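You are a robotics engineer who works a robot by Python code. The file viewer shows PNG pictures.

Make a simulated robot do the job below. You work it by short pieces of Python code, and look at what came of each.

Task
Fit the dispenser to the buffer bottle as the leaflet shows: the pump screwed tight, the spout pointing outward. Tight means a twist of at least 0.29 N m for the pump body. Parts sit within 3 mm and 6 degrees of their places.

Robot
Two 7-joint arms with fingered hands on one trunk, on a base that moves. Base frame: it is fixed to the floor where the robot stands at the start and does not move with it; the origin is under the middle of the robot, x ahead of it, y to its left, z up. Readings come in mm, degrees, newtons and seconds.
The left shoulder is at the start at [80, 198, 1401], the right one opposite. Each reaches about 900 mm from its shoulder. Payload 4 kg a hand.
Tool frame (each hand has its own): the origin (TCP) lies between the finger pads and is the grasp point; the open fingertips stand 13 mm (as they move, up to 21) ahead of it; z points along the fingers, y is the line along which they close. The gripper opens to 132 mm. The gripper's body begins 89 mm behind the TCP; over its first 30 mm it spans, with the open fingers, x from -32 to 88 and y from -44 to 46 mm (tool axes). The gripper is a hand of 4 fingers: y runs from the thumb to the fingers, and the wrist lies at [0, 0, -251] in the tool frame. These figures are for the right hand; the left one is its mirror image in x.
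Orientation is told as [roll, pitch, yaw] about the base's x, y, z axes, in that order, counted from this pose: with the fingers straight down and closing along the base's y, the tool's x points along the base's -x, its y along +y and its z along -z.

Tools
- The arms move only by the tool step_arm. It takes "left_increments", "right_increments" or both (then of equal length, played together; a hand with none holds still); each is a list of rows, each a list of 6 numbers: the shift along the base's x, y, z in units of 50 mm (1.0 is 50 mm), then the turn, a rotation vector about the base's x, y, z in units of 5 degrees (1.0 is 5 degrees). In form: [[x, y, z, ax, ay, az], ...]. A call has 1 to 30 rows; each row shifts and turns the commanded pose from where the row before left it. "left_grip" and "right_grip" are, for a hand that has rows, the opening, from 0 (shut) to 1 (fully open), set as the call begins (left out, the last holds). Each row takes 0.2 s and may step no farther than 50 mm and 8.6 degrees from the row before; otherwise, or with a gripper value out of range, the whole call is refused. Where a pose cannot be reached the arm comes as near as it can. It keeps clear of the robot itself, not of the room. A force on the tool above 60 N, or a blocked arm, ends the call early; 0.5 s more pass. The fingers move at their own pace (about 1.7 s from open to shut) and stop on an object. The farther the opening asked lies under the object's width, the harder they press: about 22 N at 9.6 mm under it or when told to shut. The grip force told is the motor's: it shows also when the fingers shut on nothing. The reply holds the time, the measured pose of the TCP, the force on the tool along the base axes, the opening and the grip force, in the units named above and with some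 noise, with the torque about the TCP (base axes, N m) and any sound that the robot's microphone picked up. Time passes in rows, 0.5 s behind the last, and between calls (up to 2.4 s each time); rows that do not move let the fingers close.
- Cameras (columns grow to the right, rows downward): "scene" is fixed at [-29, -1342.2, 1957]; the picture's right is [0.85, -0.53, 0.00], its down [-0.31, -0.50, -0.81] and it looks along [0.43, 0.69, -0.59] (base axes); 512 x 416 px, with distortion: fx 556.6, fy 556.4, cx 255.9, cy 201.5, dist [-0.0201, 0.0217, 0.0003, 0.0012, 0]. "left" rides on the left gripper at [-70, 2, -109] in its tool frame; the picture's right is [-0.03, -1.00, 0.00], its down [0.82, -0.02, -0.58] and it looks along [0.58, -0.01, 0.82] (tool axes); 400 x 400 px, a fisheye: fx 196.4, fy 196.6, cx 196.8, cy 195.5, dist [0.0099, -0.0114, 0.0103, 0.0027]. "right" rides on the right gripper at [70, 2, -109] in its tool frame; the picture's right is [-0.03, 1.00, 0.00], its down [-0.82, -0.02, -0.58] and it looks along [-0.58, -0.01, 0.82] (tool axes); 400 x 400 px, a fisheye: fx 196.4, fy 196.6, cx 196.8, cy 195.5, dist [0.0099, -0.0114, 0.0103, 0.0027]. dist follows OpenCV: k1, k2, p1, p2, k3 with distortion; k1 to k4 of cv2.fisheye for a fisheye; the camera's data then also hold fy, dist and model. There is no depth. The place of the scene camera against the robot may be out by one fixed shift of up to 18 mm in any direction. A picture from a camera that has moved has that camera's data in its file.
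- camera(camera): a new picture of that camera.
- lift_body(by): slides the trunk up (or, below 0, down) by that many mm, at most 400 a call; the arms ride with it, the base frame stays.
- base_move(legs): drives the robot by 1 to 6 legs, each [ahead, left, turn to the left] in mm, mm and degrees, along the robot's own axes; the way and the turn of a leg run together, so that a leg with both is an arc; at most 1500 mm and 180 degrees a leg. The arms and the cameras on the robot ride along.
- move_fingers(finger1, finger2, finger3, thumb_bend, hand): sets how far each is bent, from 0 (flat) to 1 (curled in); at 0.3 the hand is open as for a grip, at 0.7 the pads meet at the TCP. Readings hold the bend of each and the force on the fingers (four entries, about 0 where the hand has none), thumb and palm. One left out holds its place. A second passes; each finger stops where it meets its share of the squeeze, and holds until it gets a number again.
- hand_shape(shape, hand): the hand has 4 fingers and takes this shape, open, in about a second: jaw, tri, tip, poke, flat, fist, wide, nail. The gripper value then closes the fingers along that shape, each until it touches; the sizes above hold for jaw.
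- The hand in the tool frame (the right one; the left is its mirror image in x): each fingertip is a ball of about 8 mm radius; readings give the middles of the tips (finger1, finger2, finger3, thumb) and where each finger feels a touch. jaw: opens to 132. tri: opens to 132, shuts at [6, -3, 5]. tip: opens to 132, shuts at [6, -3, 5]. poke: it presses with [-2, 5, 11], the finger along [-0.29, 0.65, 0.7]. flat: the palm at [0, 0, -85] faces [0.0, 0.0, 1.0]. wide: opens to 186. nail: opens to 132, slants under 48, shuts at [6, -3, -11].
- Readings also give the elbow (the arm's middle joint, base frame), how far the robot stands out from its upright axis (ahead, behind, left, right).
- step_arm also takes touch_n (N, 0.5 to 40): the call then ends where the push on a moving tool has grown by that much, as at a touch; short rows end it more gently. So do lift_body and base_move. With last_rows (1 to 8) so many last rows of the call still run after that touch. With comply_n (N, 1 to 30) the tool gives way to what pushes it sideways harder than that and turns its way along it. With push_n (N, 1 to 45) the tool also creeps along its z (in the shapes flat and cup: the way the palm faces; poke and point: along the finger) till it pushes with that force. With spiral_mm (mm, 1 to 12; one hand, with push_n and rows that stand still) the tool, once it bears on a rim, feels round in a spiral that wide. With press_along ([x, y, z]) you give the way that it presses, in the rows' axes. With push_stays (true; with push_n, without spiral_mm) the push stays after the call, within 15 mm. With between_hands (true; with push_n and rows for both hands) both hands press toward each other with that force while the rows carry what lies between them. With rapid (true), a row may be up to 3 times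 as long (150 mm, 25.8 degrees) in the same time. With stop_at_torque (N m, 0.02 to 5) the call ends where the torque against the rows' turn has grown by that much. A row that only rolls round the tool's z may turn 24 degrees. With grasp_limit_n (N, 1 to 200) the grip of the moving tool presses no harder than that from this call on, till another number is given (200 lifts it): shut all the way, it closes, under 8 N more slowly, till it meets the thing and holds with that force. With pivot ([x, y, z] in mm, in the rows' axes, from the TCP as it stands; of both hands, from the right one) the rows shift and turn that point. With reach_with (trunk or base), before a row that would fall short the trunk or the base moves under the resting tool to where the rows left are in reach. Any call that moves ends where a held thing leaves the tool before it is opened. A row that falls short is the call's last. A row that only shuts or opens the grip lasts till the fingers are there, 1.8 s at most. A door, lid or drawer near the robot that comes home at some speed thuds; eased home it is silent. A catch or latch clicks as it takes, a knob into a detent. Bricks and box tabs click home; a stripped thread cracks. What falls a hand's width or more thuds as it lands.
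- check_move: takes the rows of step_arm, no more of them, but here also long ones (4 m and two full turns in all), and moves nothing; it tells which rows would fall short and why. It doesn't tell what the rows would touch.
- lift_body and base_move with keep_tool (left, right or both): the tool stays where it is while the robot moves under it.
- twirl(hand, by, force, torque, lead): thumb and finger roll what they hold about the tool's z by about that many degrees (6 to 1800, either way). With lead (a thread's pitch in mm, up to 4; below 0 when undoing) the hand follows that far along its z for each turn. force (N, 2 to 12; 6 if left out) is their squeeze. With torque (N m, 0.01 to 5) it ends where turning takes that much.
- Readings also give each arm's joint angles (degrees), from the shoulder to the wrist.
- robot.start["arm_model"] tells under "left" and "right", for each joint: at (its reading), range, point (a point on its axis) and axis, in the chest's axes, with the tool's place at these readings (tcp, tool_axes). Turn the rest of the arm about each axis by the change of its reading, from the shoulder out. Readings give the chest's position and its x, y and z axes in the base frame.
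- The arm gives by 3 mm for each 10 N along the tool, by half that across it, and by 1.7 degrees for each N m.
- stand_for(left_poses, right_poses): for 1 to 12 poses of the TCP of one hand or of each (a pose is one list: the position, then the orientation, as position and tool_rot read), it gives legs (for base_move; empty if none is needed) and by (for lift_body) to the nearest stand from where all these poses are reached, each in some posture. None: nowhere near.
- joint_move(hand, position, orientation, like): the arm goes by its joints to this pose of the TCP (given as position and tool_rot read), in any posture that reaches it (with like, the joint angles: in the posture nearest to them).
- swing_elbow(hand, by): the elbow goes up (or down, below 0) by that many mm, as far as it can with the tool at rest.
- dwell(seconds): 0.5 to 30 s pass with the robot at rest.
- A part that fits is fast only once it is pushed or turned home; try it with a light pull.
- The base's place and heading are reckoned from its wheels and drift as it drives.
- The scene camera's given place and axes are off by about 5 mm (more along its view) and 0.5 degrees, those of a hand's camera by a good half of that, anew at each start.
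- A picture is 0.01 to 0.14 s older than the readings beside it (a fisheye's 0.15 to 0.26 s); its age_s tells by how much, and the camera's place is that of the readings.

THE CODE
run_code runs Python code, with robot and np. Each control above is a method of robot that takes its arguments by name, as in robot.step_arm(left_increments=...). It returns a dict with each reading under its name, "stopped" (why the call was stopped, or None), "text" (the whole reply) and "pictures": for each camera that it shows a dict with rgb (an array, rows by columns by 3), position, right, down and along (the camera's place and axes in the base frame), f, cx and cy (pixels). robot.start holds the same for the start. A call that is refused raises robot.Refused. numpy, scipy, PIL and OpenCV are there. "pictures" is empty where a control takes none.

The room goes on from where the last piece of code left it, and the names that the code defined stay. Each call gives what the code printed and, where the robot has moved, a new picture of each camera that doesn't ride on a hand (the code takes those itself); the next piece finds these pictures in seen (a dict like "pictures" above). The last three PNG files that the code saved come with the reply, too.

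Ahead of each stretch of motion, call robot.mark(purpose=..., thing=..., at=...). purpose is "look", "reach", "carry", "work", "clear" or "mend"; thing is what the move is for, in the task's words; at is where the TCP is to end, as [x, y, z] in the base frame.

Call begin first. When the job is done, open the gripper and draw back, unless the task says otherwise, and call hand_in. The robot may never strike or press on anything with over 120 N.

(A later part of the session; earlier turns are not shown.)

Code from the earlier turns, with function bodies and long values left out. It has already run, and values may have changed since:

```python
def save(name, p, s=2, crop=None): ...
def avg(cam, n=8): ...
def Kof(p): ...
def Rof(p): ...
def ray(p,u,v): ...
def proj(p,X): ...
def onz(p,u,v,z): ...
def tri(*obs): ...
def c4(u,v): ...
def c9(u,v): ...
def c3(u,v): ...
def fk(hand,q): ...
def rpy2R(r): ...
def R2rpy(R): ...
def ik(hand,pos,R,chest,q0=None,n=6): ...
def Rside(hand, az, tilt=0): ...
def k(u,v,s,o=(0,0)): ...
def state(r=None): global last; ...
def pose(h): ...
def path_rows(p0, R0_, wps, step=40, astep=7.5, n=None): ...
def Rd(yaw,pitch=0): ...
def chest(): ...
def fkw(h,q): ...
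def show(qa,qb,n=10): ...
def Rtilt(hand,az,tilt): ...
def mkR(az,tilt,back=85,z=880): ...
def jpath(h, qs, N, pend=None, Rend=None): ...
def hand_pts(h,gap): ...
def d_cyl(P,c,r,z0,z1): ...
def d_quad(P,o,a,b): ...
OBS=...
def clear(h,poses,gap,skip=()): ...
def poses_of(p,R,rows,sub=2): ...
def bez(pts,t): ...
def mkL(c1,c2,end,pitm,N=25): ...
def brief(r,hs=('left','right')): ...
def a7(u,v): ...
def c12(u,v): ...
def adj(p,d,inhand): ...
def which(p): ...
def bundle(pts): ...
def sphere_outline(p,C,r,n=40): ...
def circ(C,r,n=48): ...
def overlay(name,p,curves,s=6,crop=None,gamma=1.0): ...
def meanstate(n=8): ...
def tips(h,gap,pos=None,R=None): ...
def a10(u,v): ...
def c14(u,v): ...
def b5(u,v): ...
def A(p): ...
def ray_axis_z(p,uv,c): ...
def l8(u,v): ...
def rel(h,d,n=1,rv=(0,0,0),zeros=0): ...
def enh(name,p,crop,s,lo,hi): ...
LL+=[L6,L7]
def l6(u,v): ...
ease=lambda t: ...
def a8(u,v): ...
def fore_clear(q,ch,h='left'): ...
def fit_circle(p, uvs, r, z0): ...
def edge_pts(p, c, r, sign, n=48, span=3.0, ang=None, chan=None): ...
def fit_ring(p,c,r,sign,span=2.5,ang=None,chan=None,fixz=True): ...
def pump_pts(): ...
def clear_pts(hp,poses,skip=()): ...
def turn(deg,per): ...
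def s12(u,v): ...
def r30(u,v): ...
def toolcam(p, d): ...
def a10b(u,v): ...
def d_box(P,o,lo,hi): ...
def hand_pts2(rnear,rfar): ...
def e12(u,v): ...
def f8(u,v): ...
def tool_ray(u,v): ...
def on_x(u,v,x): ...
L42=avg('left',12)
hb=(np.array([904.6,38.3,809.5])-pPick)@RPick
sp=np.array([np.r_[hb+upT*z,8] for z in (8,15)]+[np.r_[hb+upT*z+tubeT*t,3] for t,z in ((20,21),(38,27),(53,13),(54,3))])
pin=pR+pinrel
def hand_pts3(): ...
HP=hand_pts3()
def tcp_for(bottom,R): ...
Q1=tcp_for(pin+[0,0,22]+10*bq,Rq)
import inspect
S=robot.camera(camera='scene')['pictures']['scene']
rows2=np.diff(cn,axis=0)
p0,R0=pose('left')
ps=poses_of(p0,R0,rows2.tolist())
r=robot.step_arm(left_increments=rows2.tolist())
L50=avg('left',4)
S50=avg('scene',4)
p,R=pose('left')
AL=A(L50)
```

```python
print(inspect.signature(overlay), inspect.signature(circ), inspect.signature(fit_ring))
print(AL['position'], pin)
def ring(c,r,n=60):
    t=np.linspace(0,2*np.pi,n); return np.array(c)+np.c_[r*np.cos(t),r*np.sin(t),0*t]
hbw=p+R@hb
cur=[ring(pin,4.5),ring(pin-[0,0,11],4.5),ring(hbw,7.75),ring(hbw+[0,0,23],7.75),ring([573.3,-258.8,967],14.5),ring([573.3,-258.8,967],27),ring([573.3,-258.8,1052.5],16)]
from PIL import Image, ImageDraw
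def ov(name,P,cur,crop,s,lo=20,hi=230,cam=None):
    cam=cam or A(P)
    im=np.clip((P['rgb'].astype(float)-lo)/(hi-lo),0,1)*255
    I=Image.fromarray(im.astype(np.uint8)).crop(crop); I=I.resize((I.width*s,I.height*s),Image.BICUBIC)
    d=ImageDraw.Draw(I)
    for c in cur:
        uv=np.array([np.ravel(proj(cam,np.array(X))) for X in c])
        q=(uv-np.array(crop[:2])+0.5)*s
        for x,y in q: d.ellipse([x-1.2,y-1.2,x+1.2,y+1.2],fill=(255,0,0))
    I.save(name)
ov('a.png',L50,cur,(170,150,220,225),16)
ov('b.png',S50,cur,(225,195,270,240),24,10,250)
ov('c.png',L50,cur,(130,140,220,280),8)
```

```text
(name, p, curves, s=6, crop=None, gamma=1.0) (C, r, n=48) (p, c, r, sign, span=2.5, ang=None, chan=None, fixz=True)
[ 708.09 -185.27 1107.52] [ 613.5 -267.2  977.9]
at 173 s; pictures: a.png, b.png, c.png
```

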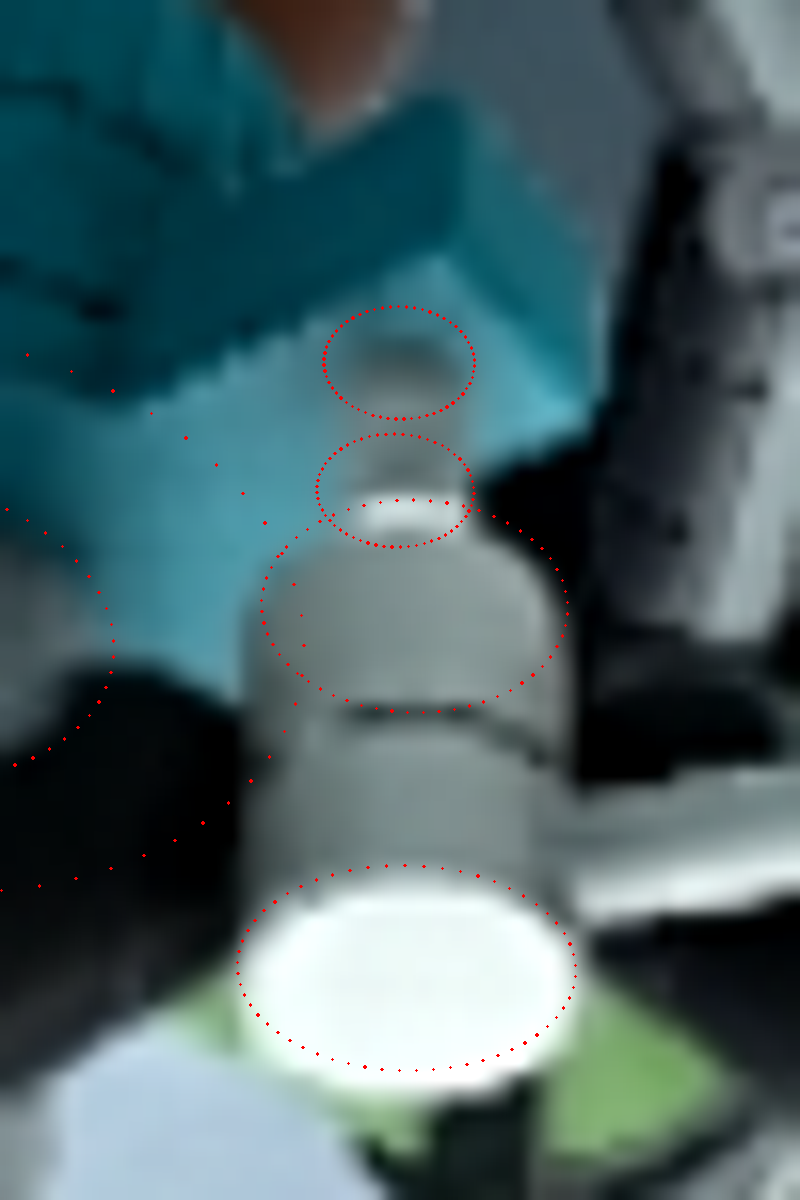

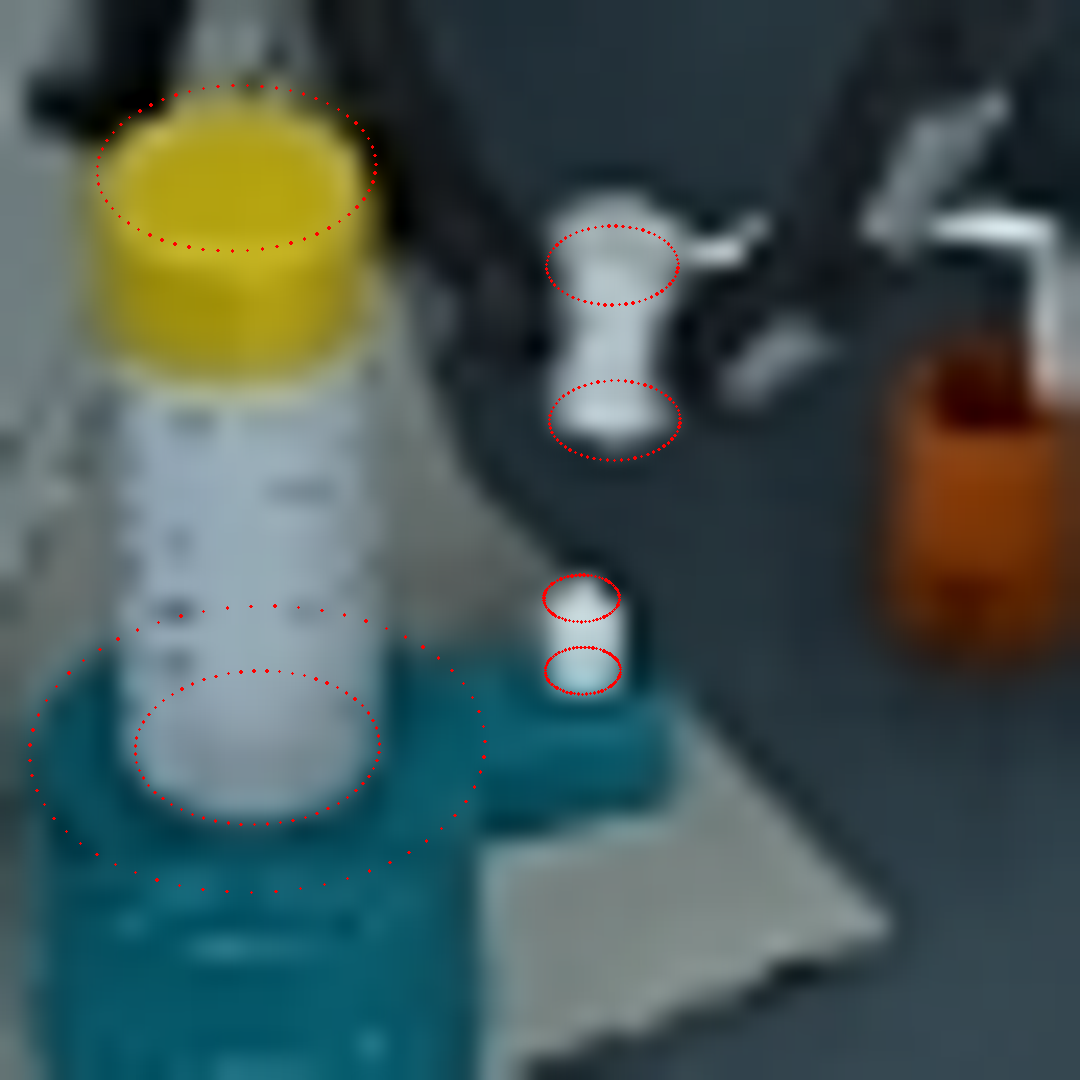

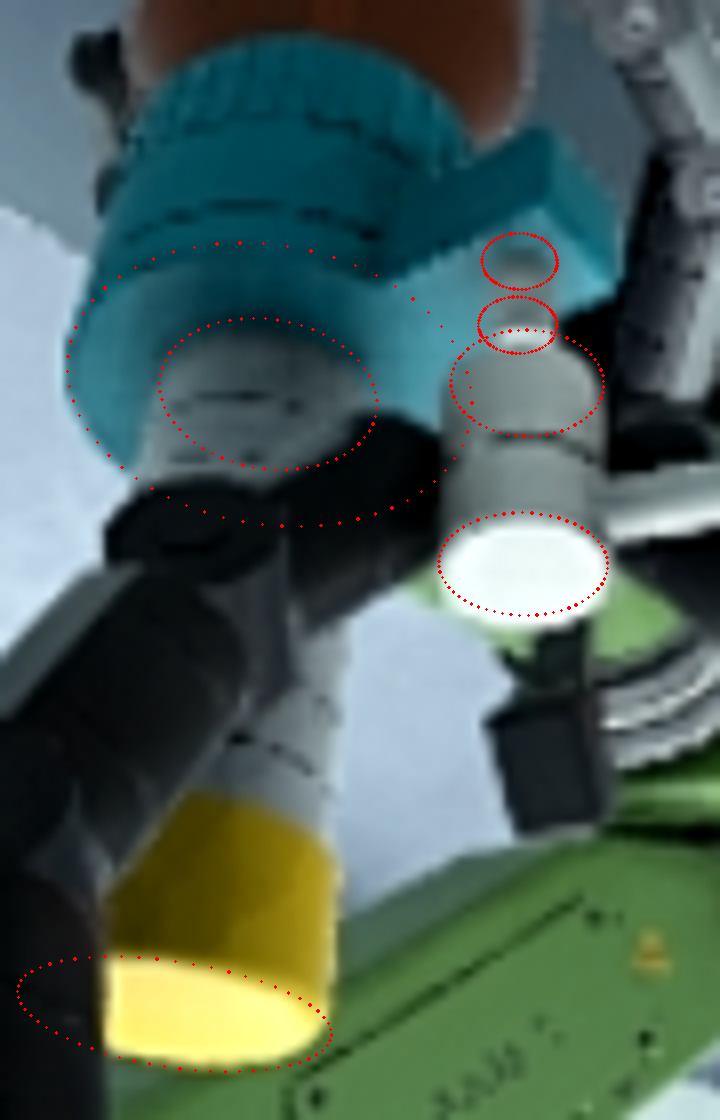

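```python
pin2=np.array([613.1,-268.6,979.0])
p,R=pose('left')
hbw=p+R@hb+[0,0,2]
d=np.array([pin2[0]-hbw[0],pin2[1]-hbw[1],pin2[2]+4.5-hbw[2]])
print(d)
rows=[list(np.r_[d*np.array([f,f,g])/50,0,0,0]) for f,g in [(0.25,0.1),(0.35,0.25),(0.25,0.3),(0.15,0.25),(0,0.1)]]
ps=poses_of(p,R,rows)
print(clear_pts(HP,ps)); print(clear_pts(sp,ps))
robot.mark(purpose='carry',thing='spout',at=[float(x) for x in p+d])
r=robot.step_arm(left_increments=rows,touch_n=3)
brief(r)
L51=avg('left',4); S51=avg('scene',6); LL.append(L51)
p,R=pose('left'); hbw=p+R@hb+[0,0,2]; print(hbw)
cur=[ring(pin2,3.5),ring(pin2-[0,0,11],4.2),ring(hbw,7.75),ring(hbw+[0,0,23],7.75),ring([573.3,-258.8,967],14.5)]
ov('a.png',L51,cur,(160,150,230,225),14)
ov('b.png',S51,cur,(225,195,270,240),24,10,250)
save('c.png',S51,20,(225,195,275,240))
```

```text
[ -8.99  -7.32 -15.73]
{'table': (177, 10), 'bottle': (3, 10), 'decap': (26, 10), 'buffer': (120, 0), 'chuck': (360, 10), 'tray': (185, 10), 'teal': (138, 10), 'orange': (233, 10), 'rack': (216, 10), 'foot': (305, 0), 'wall': (334, 0), 'brown': (335, 0)}
{'table': (177, 10), 'bottle': (19, 10), 'decap': (100, 0), 'buffer': (142, 10), 'chuck': (371, 10), 'tray': (187, 10), 'teal': (138, 10), 'orange': (243, 10), 'rack': (260, 0), 'foot': (313, 10), 'wall': (387, 0), 'brown': (384, 0)}
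t 174.5 stopped: None chest [326.0, -79.8, 1403.7]
left [625.3, -257.9, 1000.6] [0.1, 12.9, 41.1] F [-0.7, 0.3, -0.1] T [0.0, -0.02, 0.01] gap 133.2 grip 6.3 q [-52.8, -9.9, 66.6, 53.4, 139.7, 139.9, -46.1] ff [0.0, 6.5, 6.8, 0.1, 0.1, 0.0]
right [573.3, -261.5, 864.3] [-1.2, 78.3, -118.4] F [0.2, 0.0, -0.4] T [-0.02, 0.01, -0.02] gap 61.1 grip 22.1 q [76.1, -39.4, 67.7, 20.9, 110.6, -153.7, 8.6] ff [21.0, 20.4, 21.2, 0.1, 20.6, 0.0]
>> left joints allow a turn about the tool's z of: [130.0, -230.0]
[ 611.99 -269.85  984.8 ]
at 174 s; pictures: scene, a.png, b.png, c.png
```

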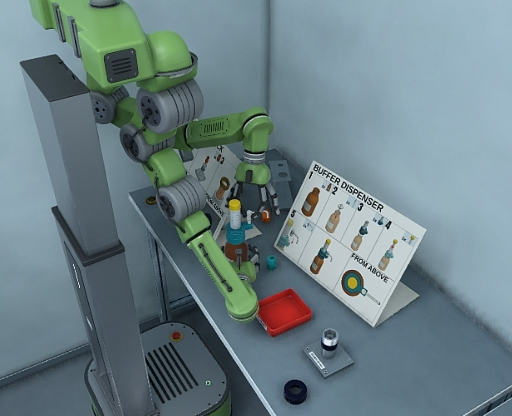

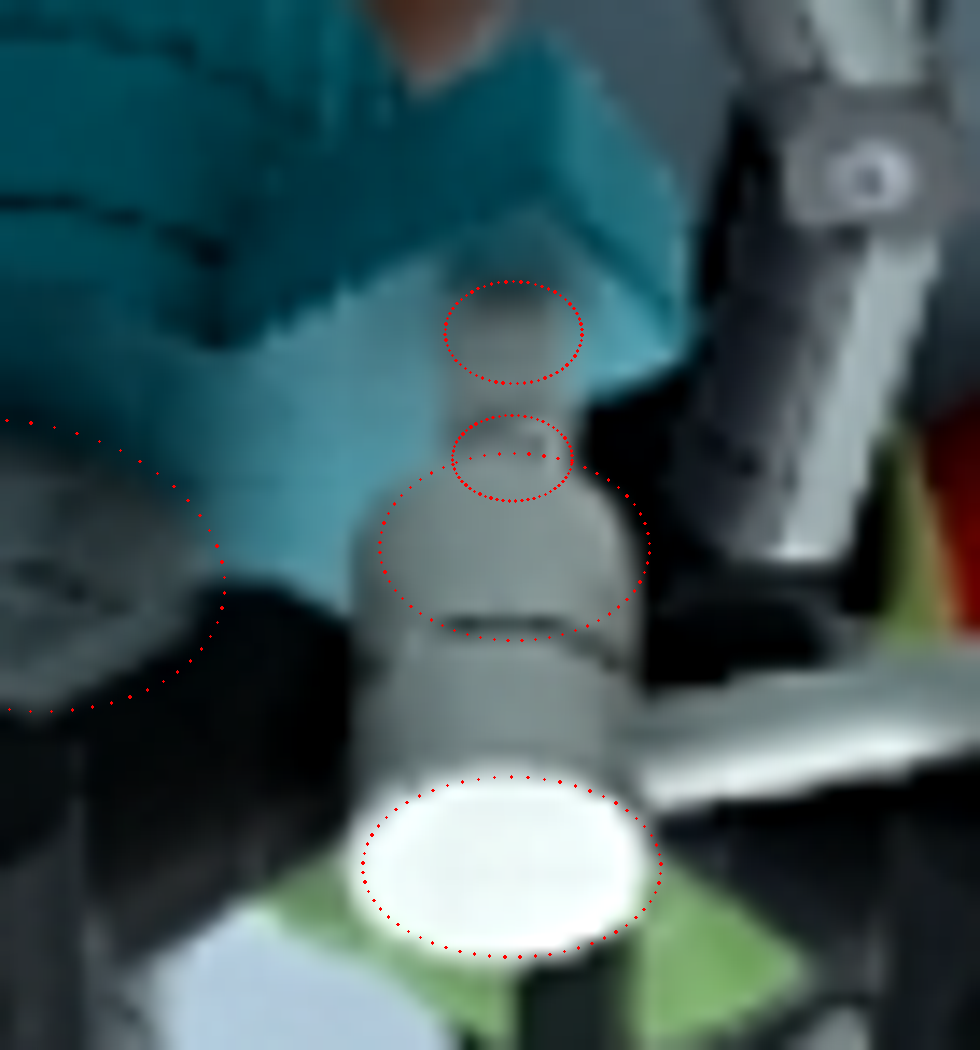

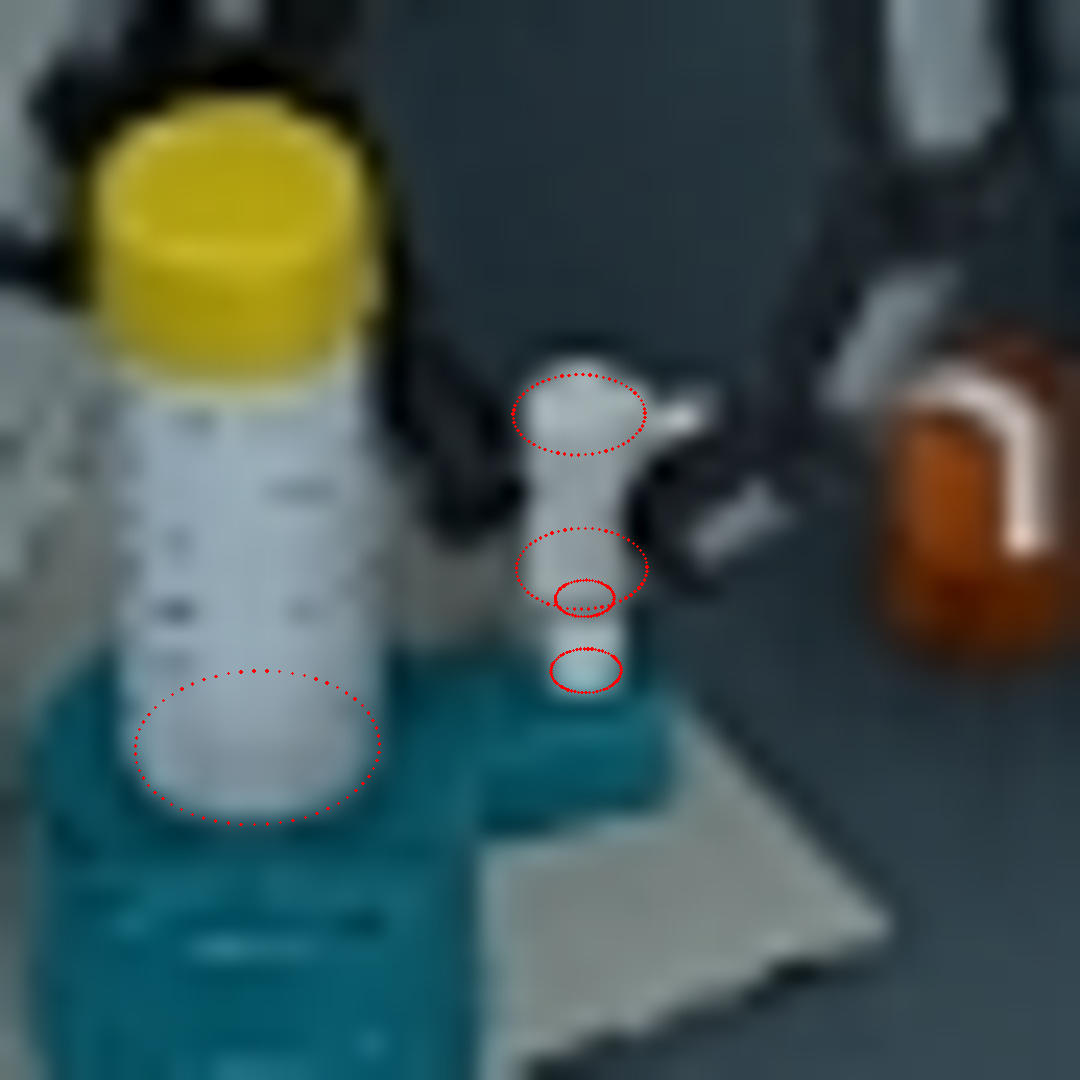

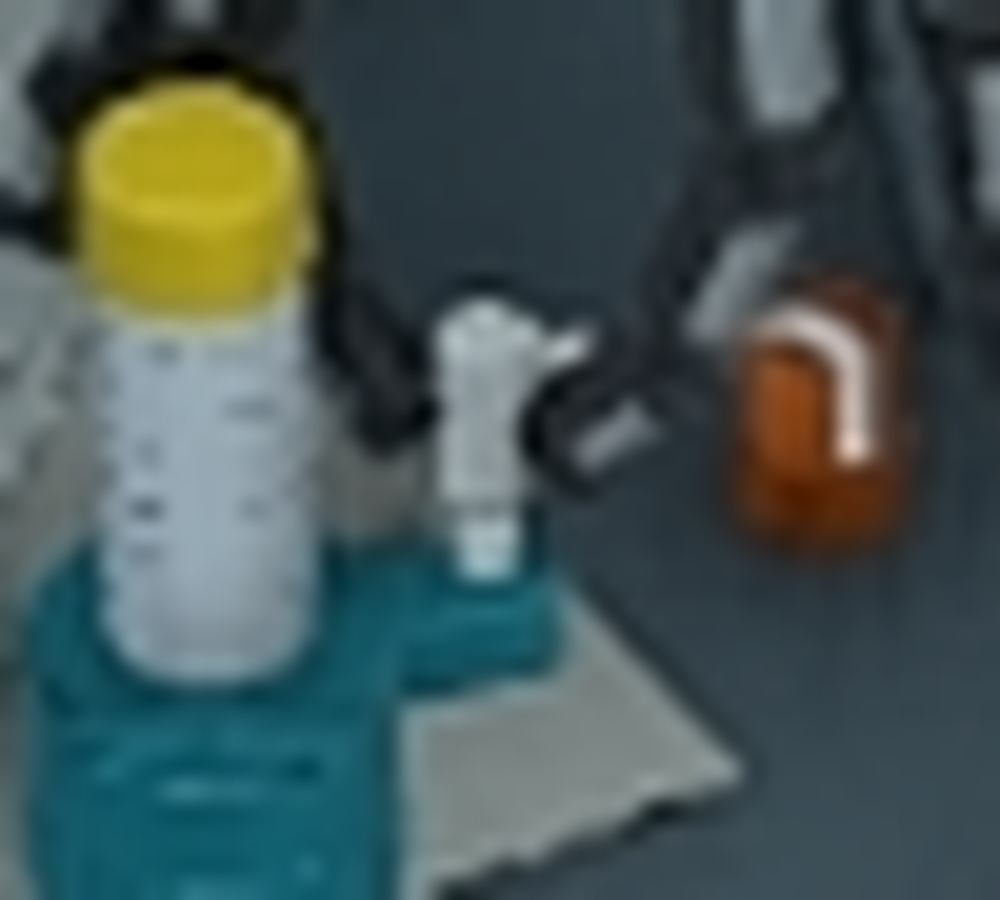

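```python
p,R=pose('left')
rows=[[1.0/50,0.1/50,-1.5/50,0,0,0],[0.5/50,0.1/50,-2/50,0,0,0]]+[[0,0,-2/50,0,0,0]]*4
robot.mark(purpose='carry',thing='spout',at=[float(x) for x in p+[1.5,0.2,-11.5]])
r=robot.step_arm(left_increments=rows,touch_n=3)
brief(r); print(r['text'][:600])
L52=avg('left',4); S52=avg('scene',6); LL.append(L52)
p,R=pose('left'); hbw=p+R@hb+[0,0,2]; print(hbw)
cur=[ring(pin2,3.5),ring(pin2-[0,0,11],4.2),ring(hbw,7.75),ring(hbw+[0,0,23],7.75),ring([573.3,-258.8,967],14.5)]
ov('a.png',L52,cur,(160,150,230,225),14)
save('c.png',S52,20,(225,195,275,240))
```

```text
t 176.2 stopped: None chest [325.8, -79.6, 1403.8]
left [628.7, -257.0, 989.3] [0.1, 13.0, 41.1] F [-0.9, 0.0, 1.5] T [0.03, 0.06, -0.04] gap 133.2 grip 7.2 q [-52.3, -9.3, 64.4, 53.8, 141.3, 137.7, -45.2] ff [0.0, 7.7, 6.6, 0.0, 0.0, 0.1]
right [573.4, -261.5, 864.6] [-2.3, 78.3, -119.5] F [1.9, -0.3, 0.2] T [0.07, 0.12, 0.0] gap 61.1 grip 21.9 q [76.0, -39.4, 67.8, 20.8, 110.6, -153.6, 8.9] ff [21.3, 21.0, 20.6, 0.0, 20.1, 0.0]
>> left joints allow a turn about the tool's z of: [130.0, -230.0]
clock: 176.2
left_position: [628.7, -257.0, 989.3]
left_tool_rot: [0.1, 13.0, 41.1]
left_contact_force: [-0.9, 0.0, 1.5]
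left_ft_torque: [0.03, 0.06, -0.04]
left_finger_gap: 133.2
left_gripper_force: 7.2
left_shape: fingers
left_bend: [0.3, 0.67, 0.65, 0.33]
left_finger forces: [0.0, 7.7, 6.6, 0.0, 0.0, 0.1]
left_fingertips: [[-17.6, 73.8, 6.8], [18.1, 12.2, 7.5], [18.3, -14.1, 7.7], [-18.2, -74.2, 5.2]]
left_touch: [-, [18.2, 6.0, 7.3], [17.9, -9.0, 7.3], -]
left_joint angles: [-52.3, -9.3, 64.4, 53.8, 141.3, 137.7, -45.2]
left_elbow: [486.5, 16.0, 1172.6]
right_position: [573.4, -261.5, 864.
[ 615.37 -268.97  973.53]
at 176 s; pictures: scene, a.png, c.png
```

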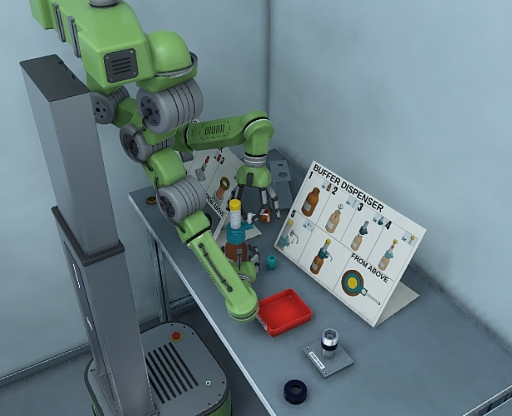

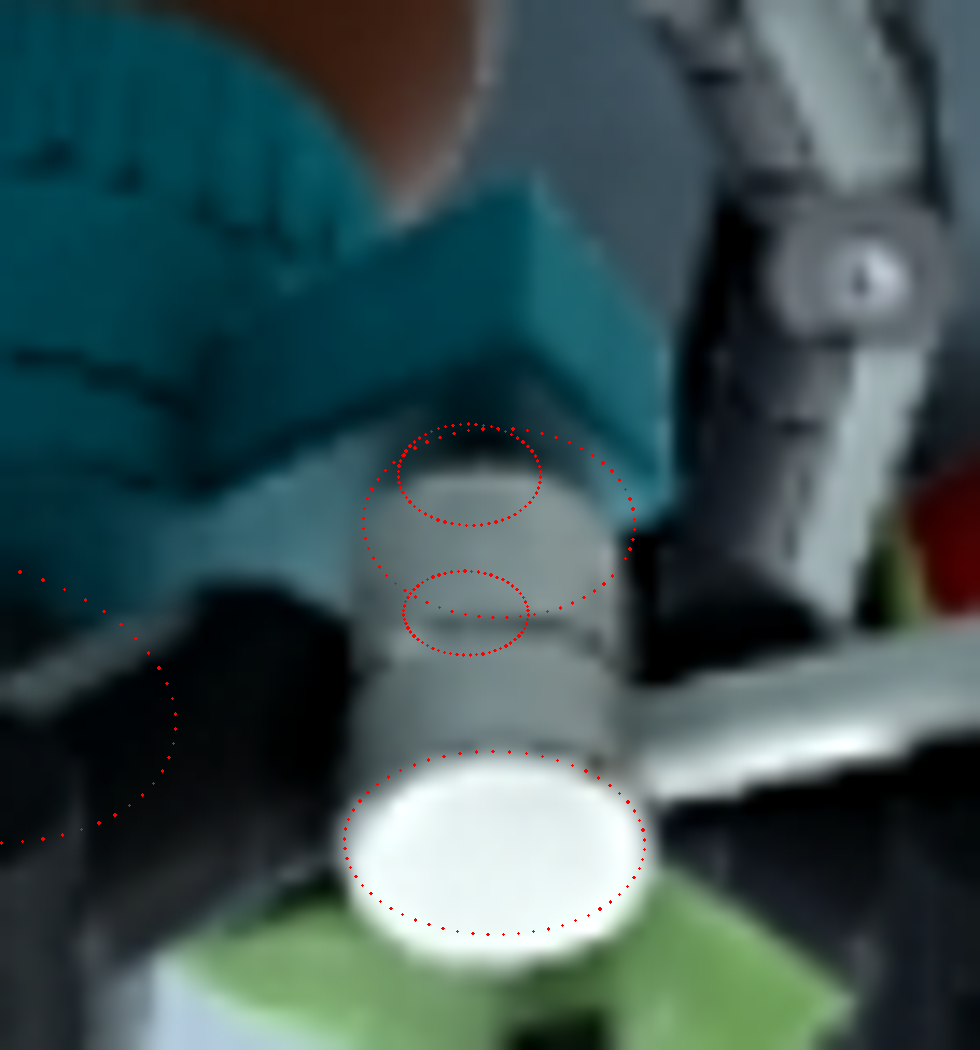

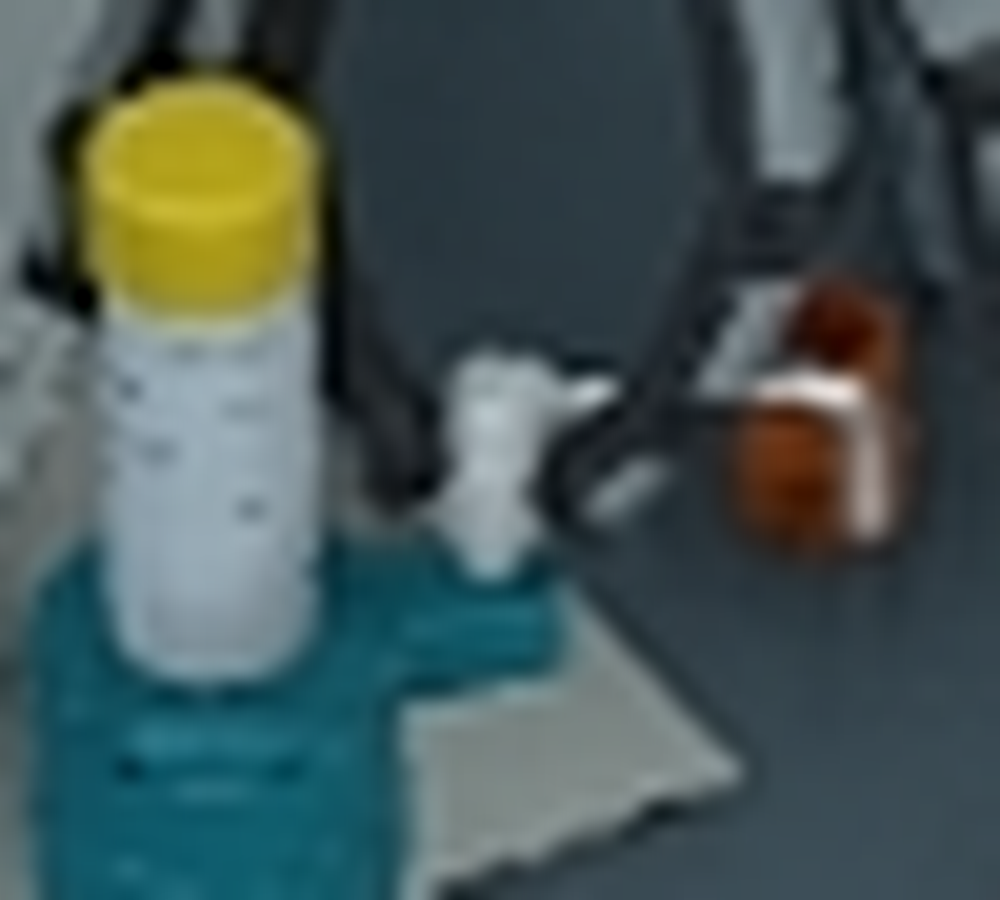

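```python
from scipy.ndimage import map_coordinates, gaussian_filter
def topview(P,z,c,half,res=0.2,cam=None):
    cam=cam or A(P)
    xs=np.arange(-half[0],half[0],res)+c[0]; ys=np.arange(half[1],-half[1],-res)+c[1]
    gx=np.linspace(xs[0],xs[-1],41); gy=np.linspace(ys[0],ys[-1],41)
    UV=np.array([[np.ravel(proj(cam,np.array([x,y,z]))) for x in gx] for y in gy])
    from scipy.interpolate import RectBivariateSpline as RB
    ii=np.linspace(0,40,len(ys)); jj=np.linspace(0,40,len(xs))
    U=RB(np.arange(41),np.arange(41),UV[...,0])(ii,jj); V=RB(np.arange(41),np.arange(41),UV[...,1])(ii,jj)
    im=np.stack([map_coordinates(P['rgb'][...,ch].astype(float),[V,U],order=3) for ch in range(3)],-1)
    return im,xs,ys
def tv(name,P,z,c,half,res,lines,lo=10,hi=200):
    im,xs,ys=topview(P,z,c,half,res)
    I=Image.fromarray((np.clip((im-lo)/(hi-lo),0,1)*255).astype(np.uint8)); d=ImageDraw.Draw(I)
    for L_ in lines:
        for X in L_:
            x=(X[0]-xs[0])/res; y=(ys[0]-X[1])/res; d.ellipse([x-1,y-1,x+1,y+1],fill=(255,0,0))
    I.save(name)
ax=np.array([573.3,-258.8,967.5]); az=np.radians(-13.8); u=np.array([np.cos(az),np.sin(az),0]); v=np.array([-u[1],u[0],0])
lines=[[ax+u*t+v*o for t in np.arange(20,52,1)] for o in (-8,0,8)]+[ring(ax,14.5),ring(ax,27)]
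tv('a.png',L50,967.5,(590,-262),(50,35),0.1,lines)
tv('b.png',L51,967.5,(590,-262),(50,35),0.1,lines)
tv('c.png',L52,967.5,(590,-262),(50,35),0.1,lines)
```

```text
at 176 s; pictures: a.png, b.png, c.png
```

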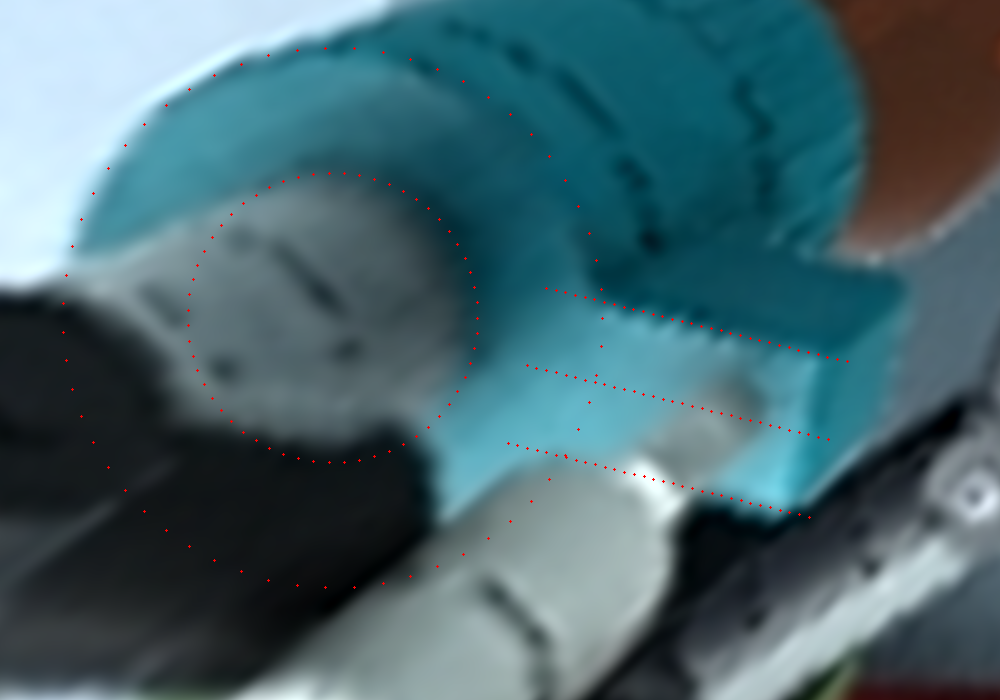

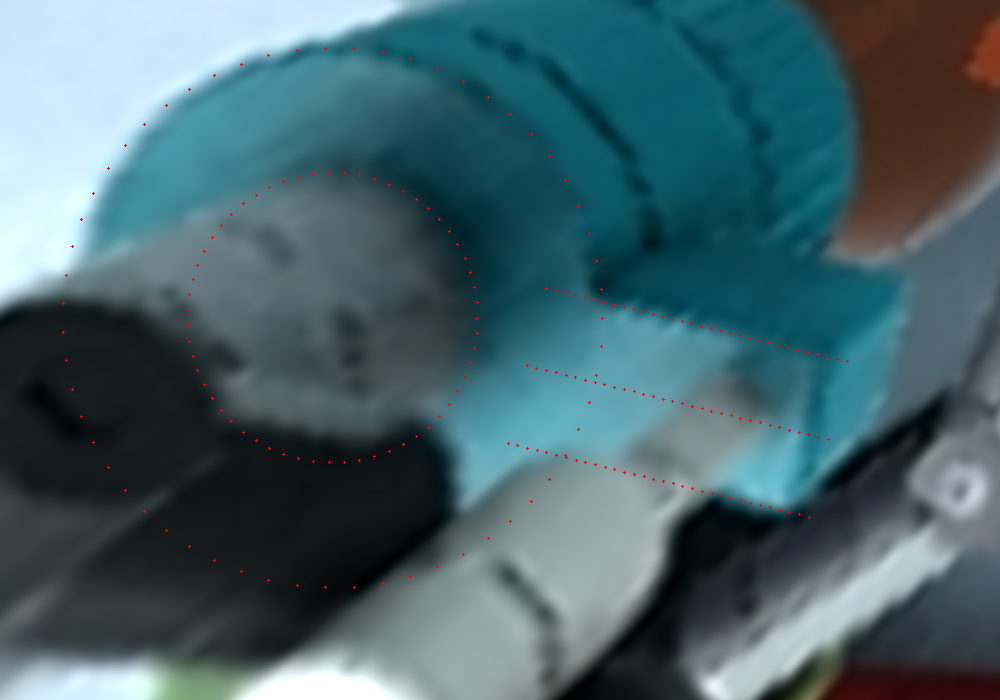

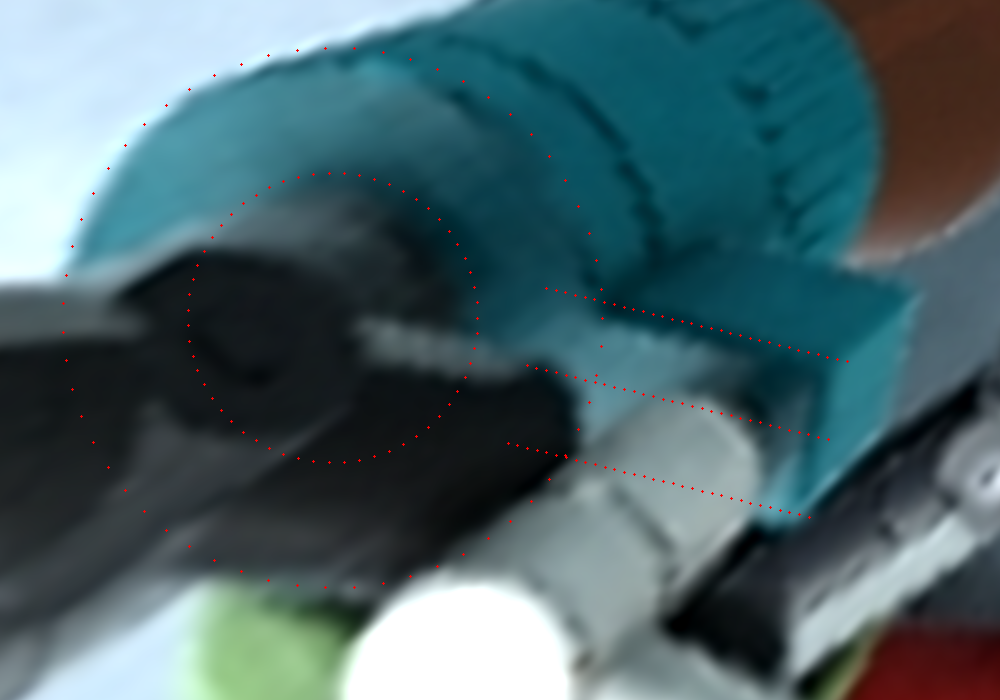

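```python
enh('a.png',L51,(170,150,290,230),9,20,240)
enh('b.png',L52,(170,150,290,230),9,20,240)
save('c.png',S51,24,(240,205,280,228))
```

```text
at 176 s; pictures: a.png, b.png, c.png
```

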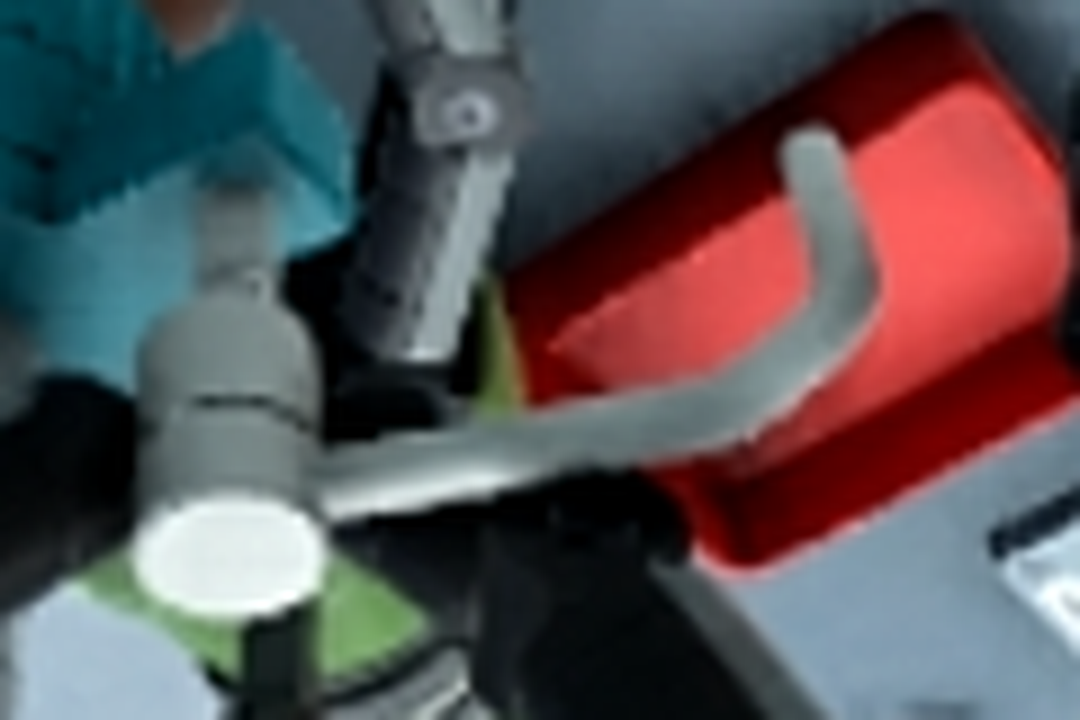

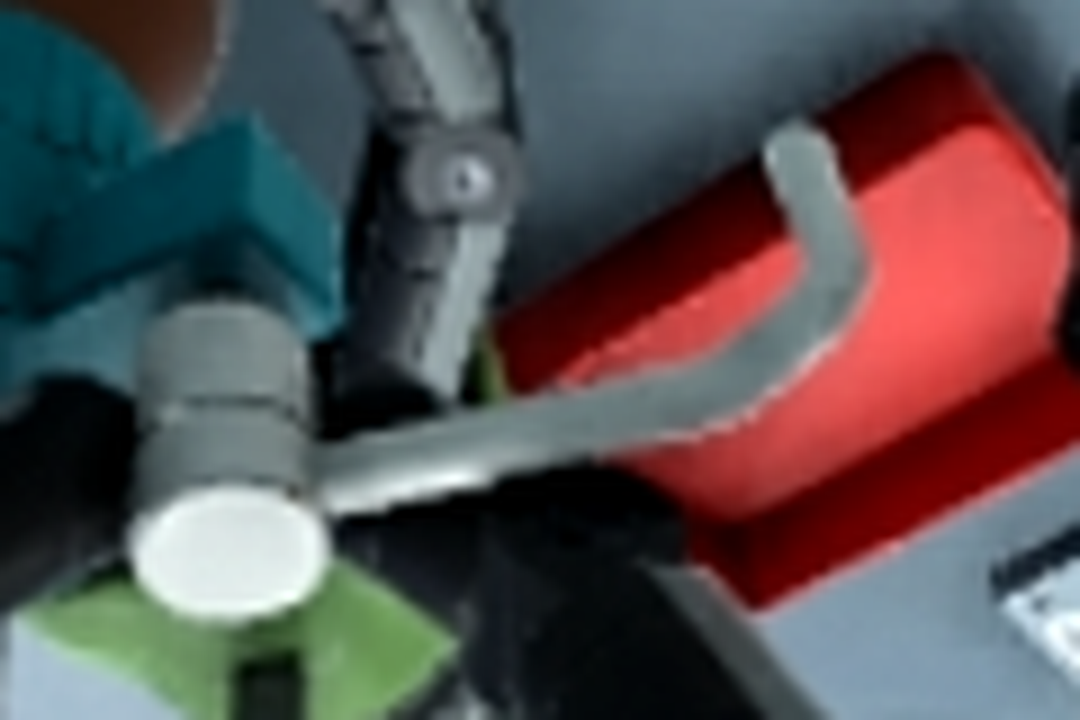

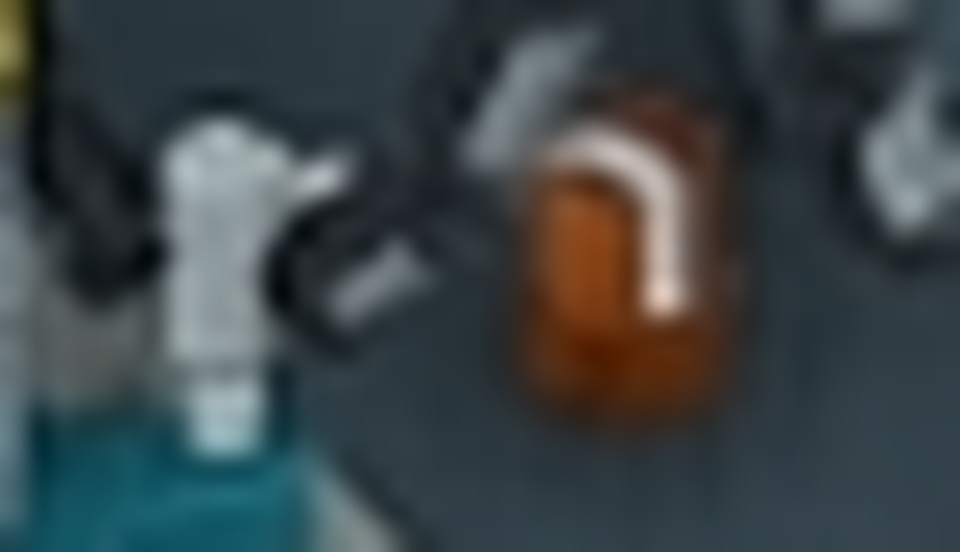

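```python
def kk(u,v,s,o): return (o[0]+u/s-0.5,o[1]+v/s-0.5)
def rayd(cam,uv):
    out=ray(cam,*uv) if len(inspect.signature(ray).parameters)==3 else ray(cam,uv)
    return out
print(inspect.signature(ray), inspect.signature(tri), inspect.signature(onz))
from scipy.optimize import least_squares
def tri2(obs,x0):
    f=lambda X: np.concatenate([(np.ravel(proj(c,X))-np.array(uv))*w for c,uv,w in obs])
    s=least_squares(f,np.array(x0,float)); return s.x,np.round(s.fun,2)
cL,cS=A(L51),A(S51)
tip,e1=tri2([(cL,kk(810,148,9,(170,150)),1),(cS,kk(663,308,24,(240,205)),2)],[660,-290,985])
top,e2=tri2([(cL,kk(231,556,9,(170,150)),1),(cS,kk(223,158,24,(240,205)),2)],[613,-269,1008])
print(tip,e1,top,e2); d=tip-top; print(d,np.degrees(np.arctan2(d[1],d[0])),np.hypot(*d[:2]))
```

```text
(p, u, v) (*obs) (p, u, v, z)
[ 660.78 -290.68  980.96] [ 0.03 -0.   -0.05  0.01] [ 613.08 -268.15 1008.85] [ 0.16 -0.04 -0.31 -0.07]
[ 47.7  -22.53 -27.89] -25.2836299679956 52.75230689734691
at 176 s; pictures: none, as the robot has not moved
```

```python
p,R=pose('left')
pv=R@np.array([18.2,-0.95,7.6]); print(p+pv)
for yaw in (41,45,48,50,52,54):
    Rn=Rd(yaw,12.9); pn=np.array([613.3,-268.4,0])-Rn@np.array([18.2,-0.95,7.6]); pn[2]=983
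    W=pn+HP@Rn.T
    rr=np.hypot(W[:,0]-573.3,W[:,1]+258.8)
    m1=(W[:,2]<1031); m2=(W[:,2]>=1031)&(W[:,2]<1054)
    print(yaw,np.round(pn,1),'barrel',round(rr[m1].min()-14.5,1),'knob',round(rr[m2].min()-16.5,1),{k_:v_[0] for k_,v_ in clear_pts(HP,[(pn,Rn)]).items() if k_ in('decap','bottle')})
print(HP.shape, HP.min(0), HP.max(0))
S=S52
save('a.png',S,8,(175,125,295,245))
```

```text
[ 614.66 -270.49  985.99]
Traceback (most recent call last):
  File "code96", line 5, in <module>
    W=pn+HP@Rn.T
         ~~^~~~~
ValueError: matmul: Input operand 1 has a mismatch in its core dimension 0, with gufunc signature (n?,k),(k,m?)->(n?,m?) (size 3 is different from 4)
at 176 s; pictures: none, as the robot has not moved
```

```python
for yaw in (41,45,48,50,52,54):
    Rn=Rd(yaw,12.9); pn=np.array([613.3,-268.4,0])-Rn@np.array([18.2,-0.95,7.6]); pn[2]=983
    W=pn+HP[:,:3]@Rn.T
    rr=np.hypot(W[:,0]-573.3,W[:,1]+258.8)-HP[:,3]
    m1=(W[:,2]<1031); m2=(W[:,2]>=1031)&(W[:,2]<1054)
    i=np.where(m1)[0][rr[m1].argmin()]
    print(yaw,np.round(pn,1),'barrel',round(rr[m1].min()-14.5,1),np.round(HP[i],1),'knob',round(rr[m2].min()-16.5,1),{k_:v_[0] for k_,v_ in clear_pts(HP,[(pn,Rn)]).items() if k_ in('decap','bottle')})
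print(HP.shape, HP.min(0), HP.max(0))
save('a.png',S52,8,(175,125,295,245))
Rr=avg('right',3); save('b.png',Rr,2)
```

```text
41 [ 627.3 -254.9  983. ] barrel 4.3 [18.  26.  -8.   9.5] knob 10.6 {'bottle': 4, 'decap': 17}
45 [ 626.4 -254.   983. ] barrel 2.5 [18.  26.  -8.   9.5] knob 8.0 {'bottle': 2, 'decap': 11}
48 [ 625.6 -253.3  983. ] barrel 0.9 [ 18.   28.8 -12.5   9.8] knob 6.0 {'bottle': 1, 'decap': 7}
50 [ 625.1 -252.9  983. ] barrel -0.2 [ 18.   28.8 -12.5   9.8] knob 4.6 {'bottle': 0, 'decap': 5}
52 [ 624.5 -252.5  983. ] barrel -1.2 [ 18.   31.7 -17.   10. ] knob 3.2 {'bottle': -1, 'decap': 4}
54 [ 624.  -252.1  983. ] barrel -2.4 [ 18.   31.7 -17.   10. ] knob 1.9 {'bottle': -3, 'decap': 3}
(212, 4) [ -70.  -79. -251.    3.] [42.  79.   7.5 48. ]
at 176 s; pictures: a.png, b.png
```

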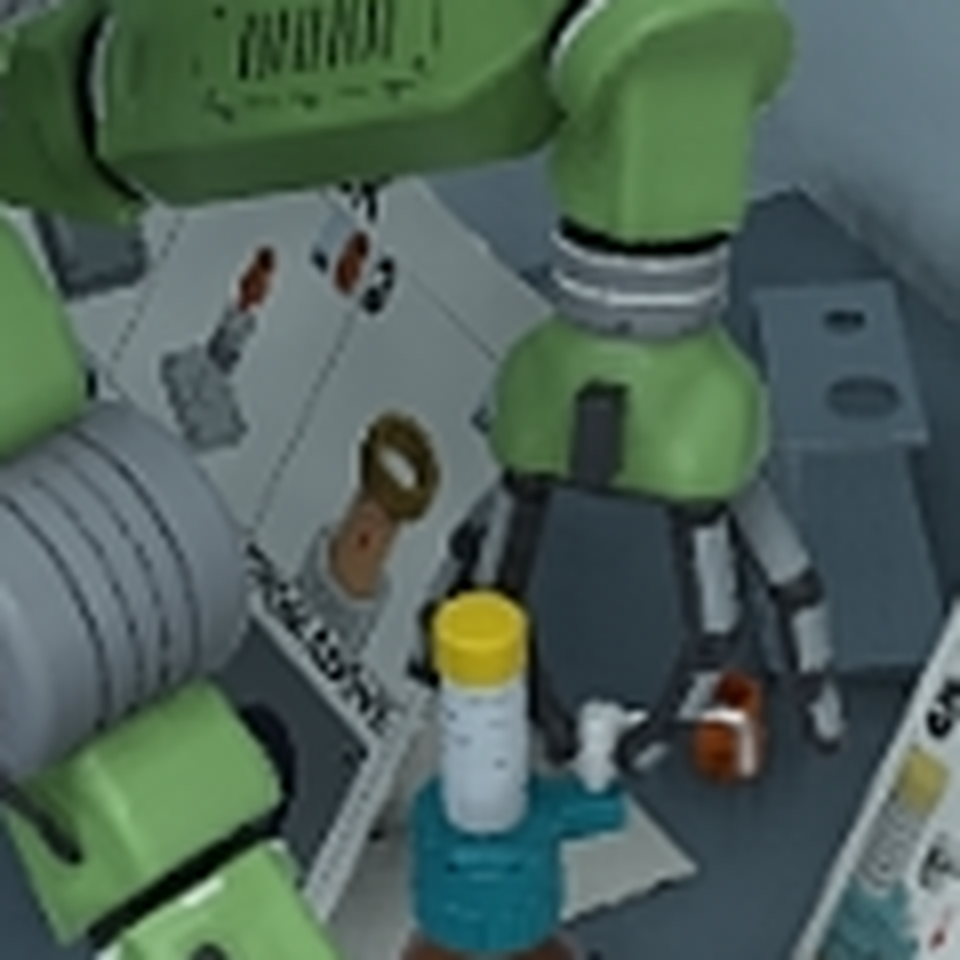

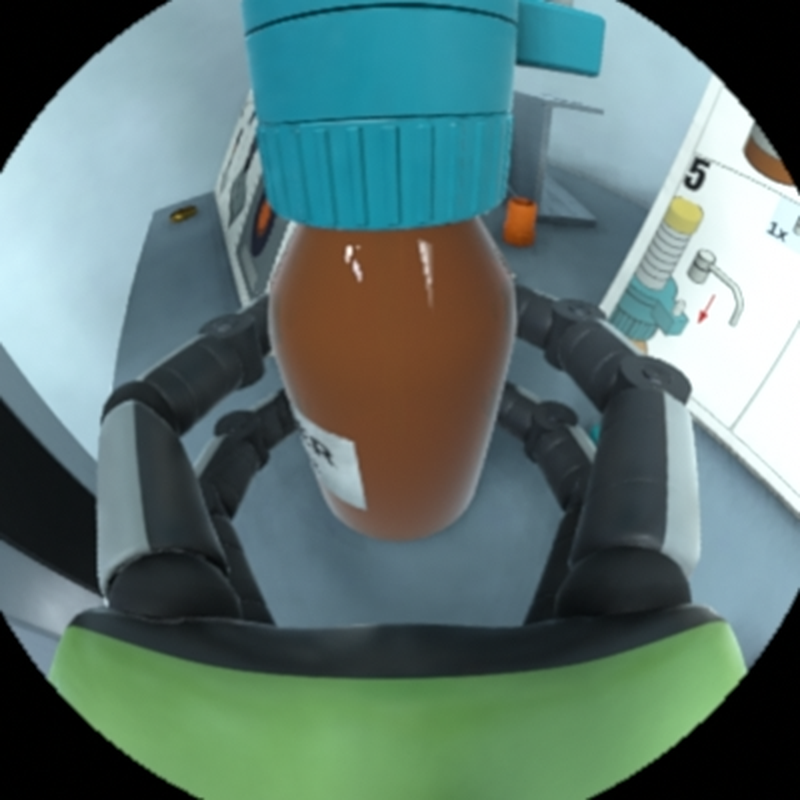

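```python
p,R=pose('left')
n=5
rows=[[-2.0/50/n,-0.8/50/n,-1.0/50/n,0,0,7.0/5/n]]*n
robot.mark(purpose='work',thing='spout',at=[625.0,-255.0,988.0])
r=robot.step_arm(left_increments=rows,pivot=[-13.2,-11.5,0],touch_n=4)
brief(r); print(r['text'][:500])
L53=avg('left',4); S53=avg('scene',6); LL.append(L53)
enh('a.png',L53,(150,150,290,240),8,20,240)
save('c.png',S53,20,(225,195,280,240))
```

```text
t 177.5 stopped: None chest [325.8, -79.6, 1403.7]
left [623.7, -255.2, 989.4] [0.2, 13.0, 48.3] F [0.4, 1.3, -0.5] T [0.03, -0.01, 0.0] gap 133.2 grip 7.1 q [-52.8, -11.1, 63.4, 57.7, 141.6, 136.9, -36.9] ff [0.0, 7.1, 7.2, 0.1, 0.0, 0.0]
right [573.0, -261.4, 864.5] [-1.5, 78.3, -118.5] F [0.0, 0.3, 0.3] T [0.0, 0.02, -0.06] gap 61.1 grip 21.6 q [76.1, -39.4, 67.8, 20.8, 110.6, -153.7, 8.7] ff [20.7, 20.8, 20.9, 0.0, 20.8, 0.0]
>> left joints allow a turn about the tool's z of: [140.0, -220.0]
clock: 177.5
left_position: [623.7, -255.2, 989.4]
left_tool_rot: [0.2, 13.0, 48.3]
left_contact_force: [0.4, 1.3, -0.5]
left_ft_torque: [0.03, -0.01, 0.0]
left_finger_gap: 133.2
left_gripper_force: 7.1
left_shape: fingers
left_bend: [0.3, 0.67, 0.65, 0.33]
left_finger forces: [0.0, 7.1, 7.2, 0.1, 0.0, 0.0]
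left_fingertips: [[-17.6, 73.8, 6.8], [18.1, 12.2, 7.5], [18.3, -14.1, 7.7], [-18.2, -74.2, 5.2]]
left_touch: [-, [18.6, 6.1, 7.1], [18.2, -9.2, 6.9], -]
left_joint angles: [-52.8, -11.1, 63.
at 178 s; pictures: scene, a.png, c.png
```

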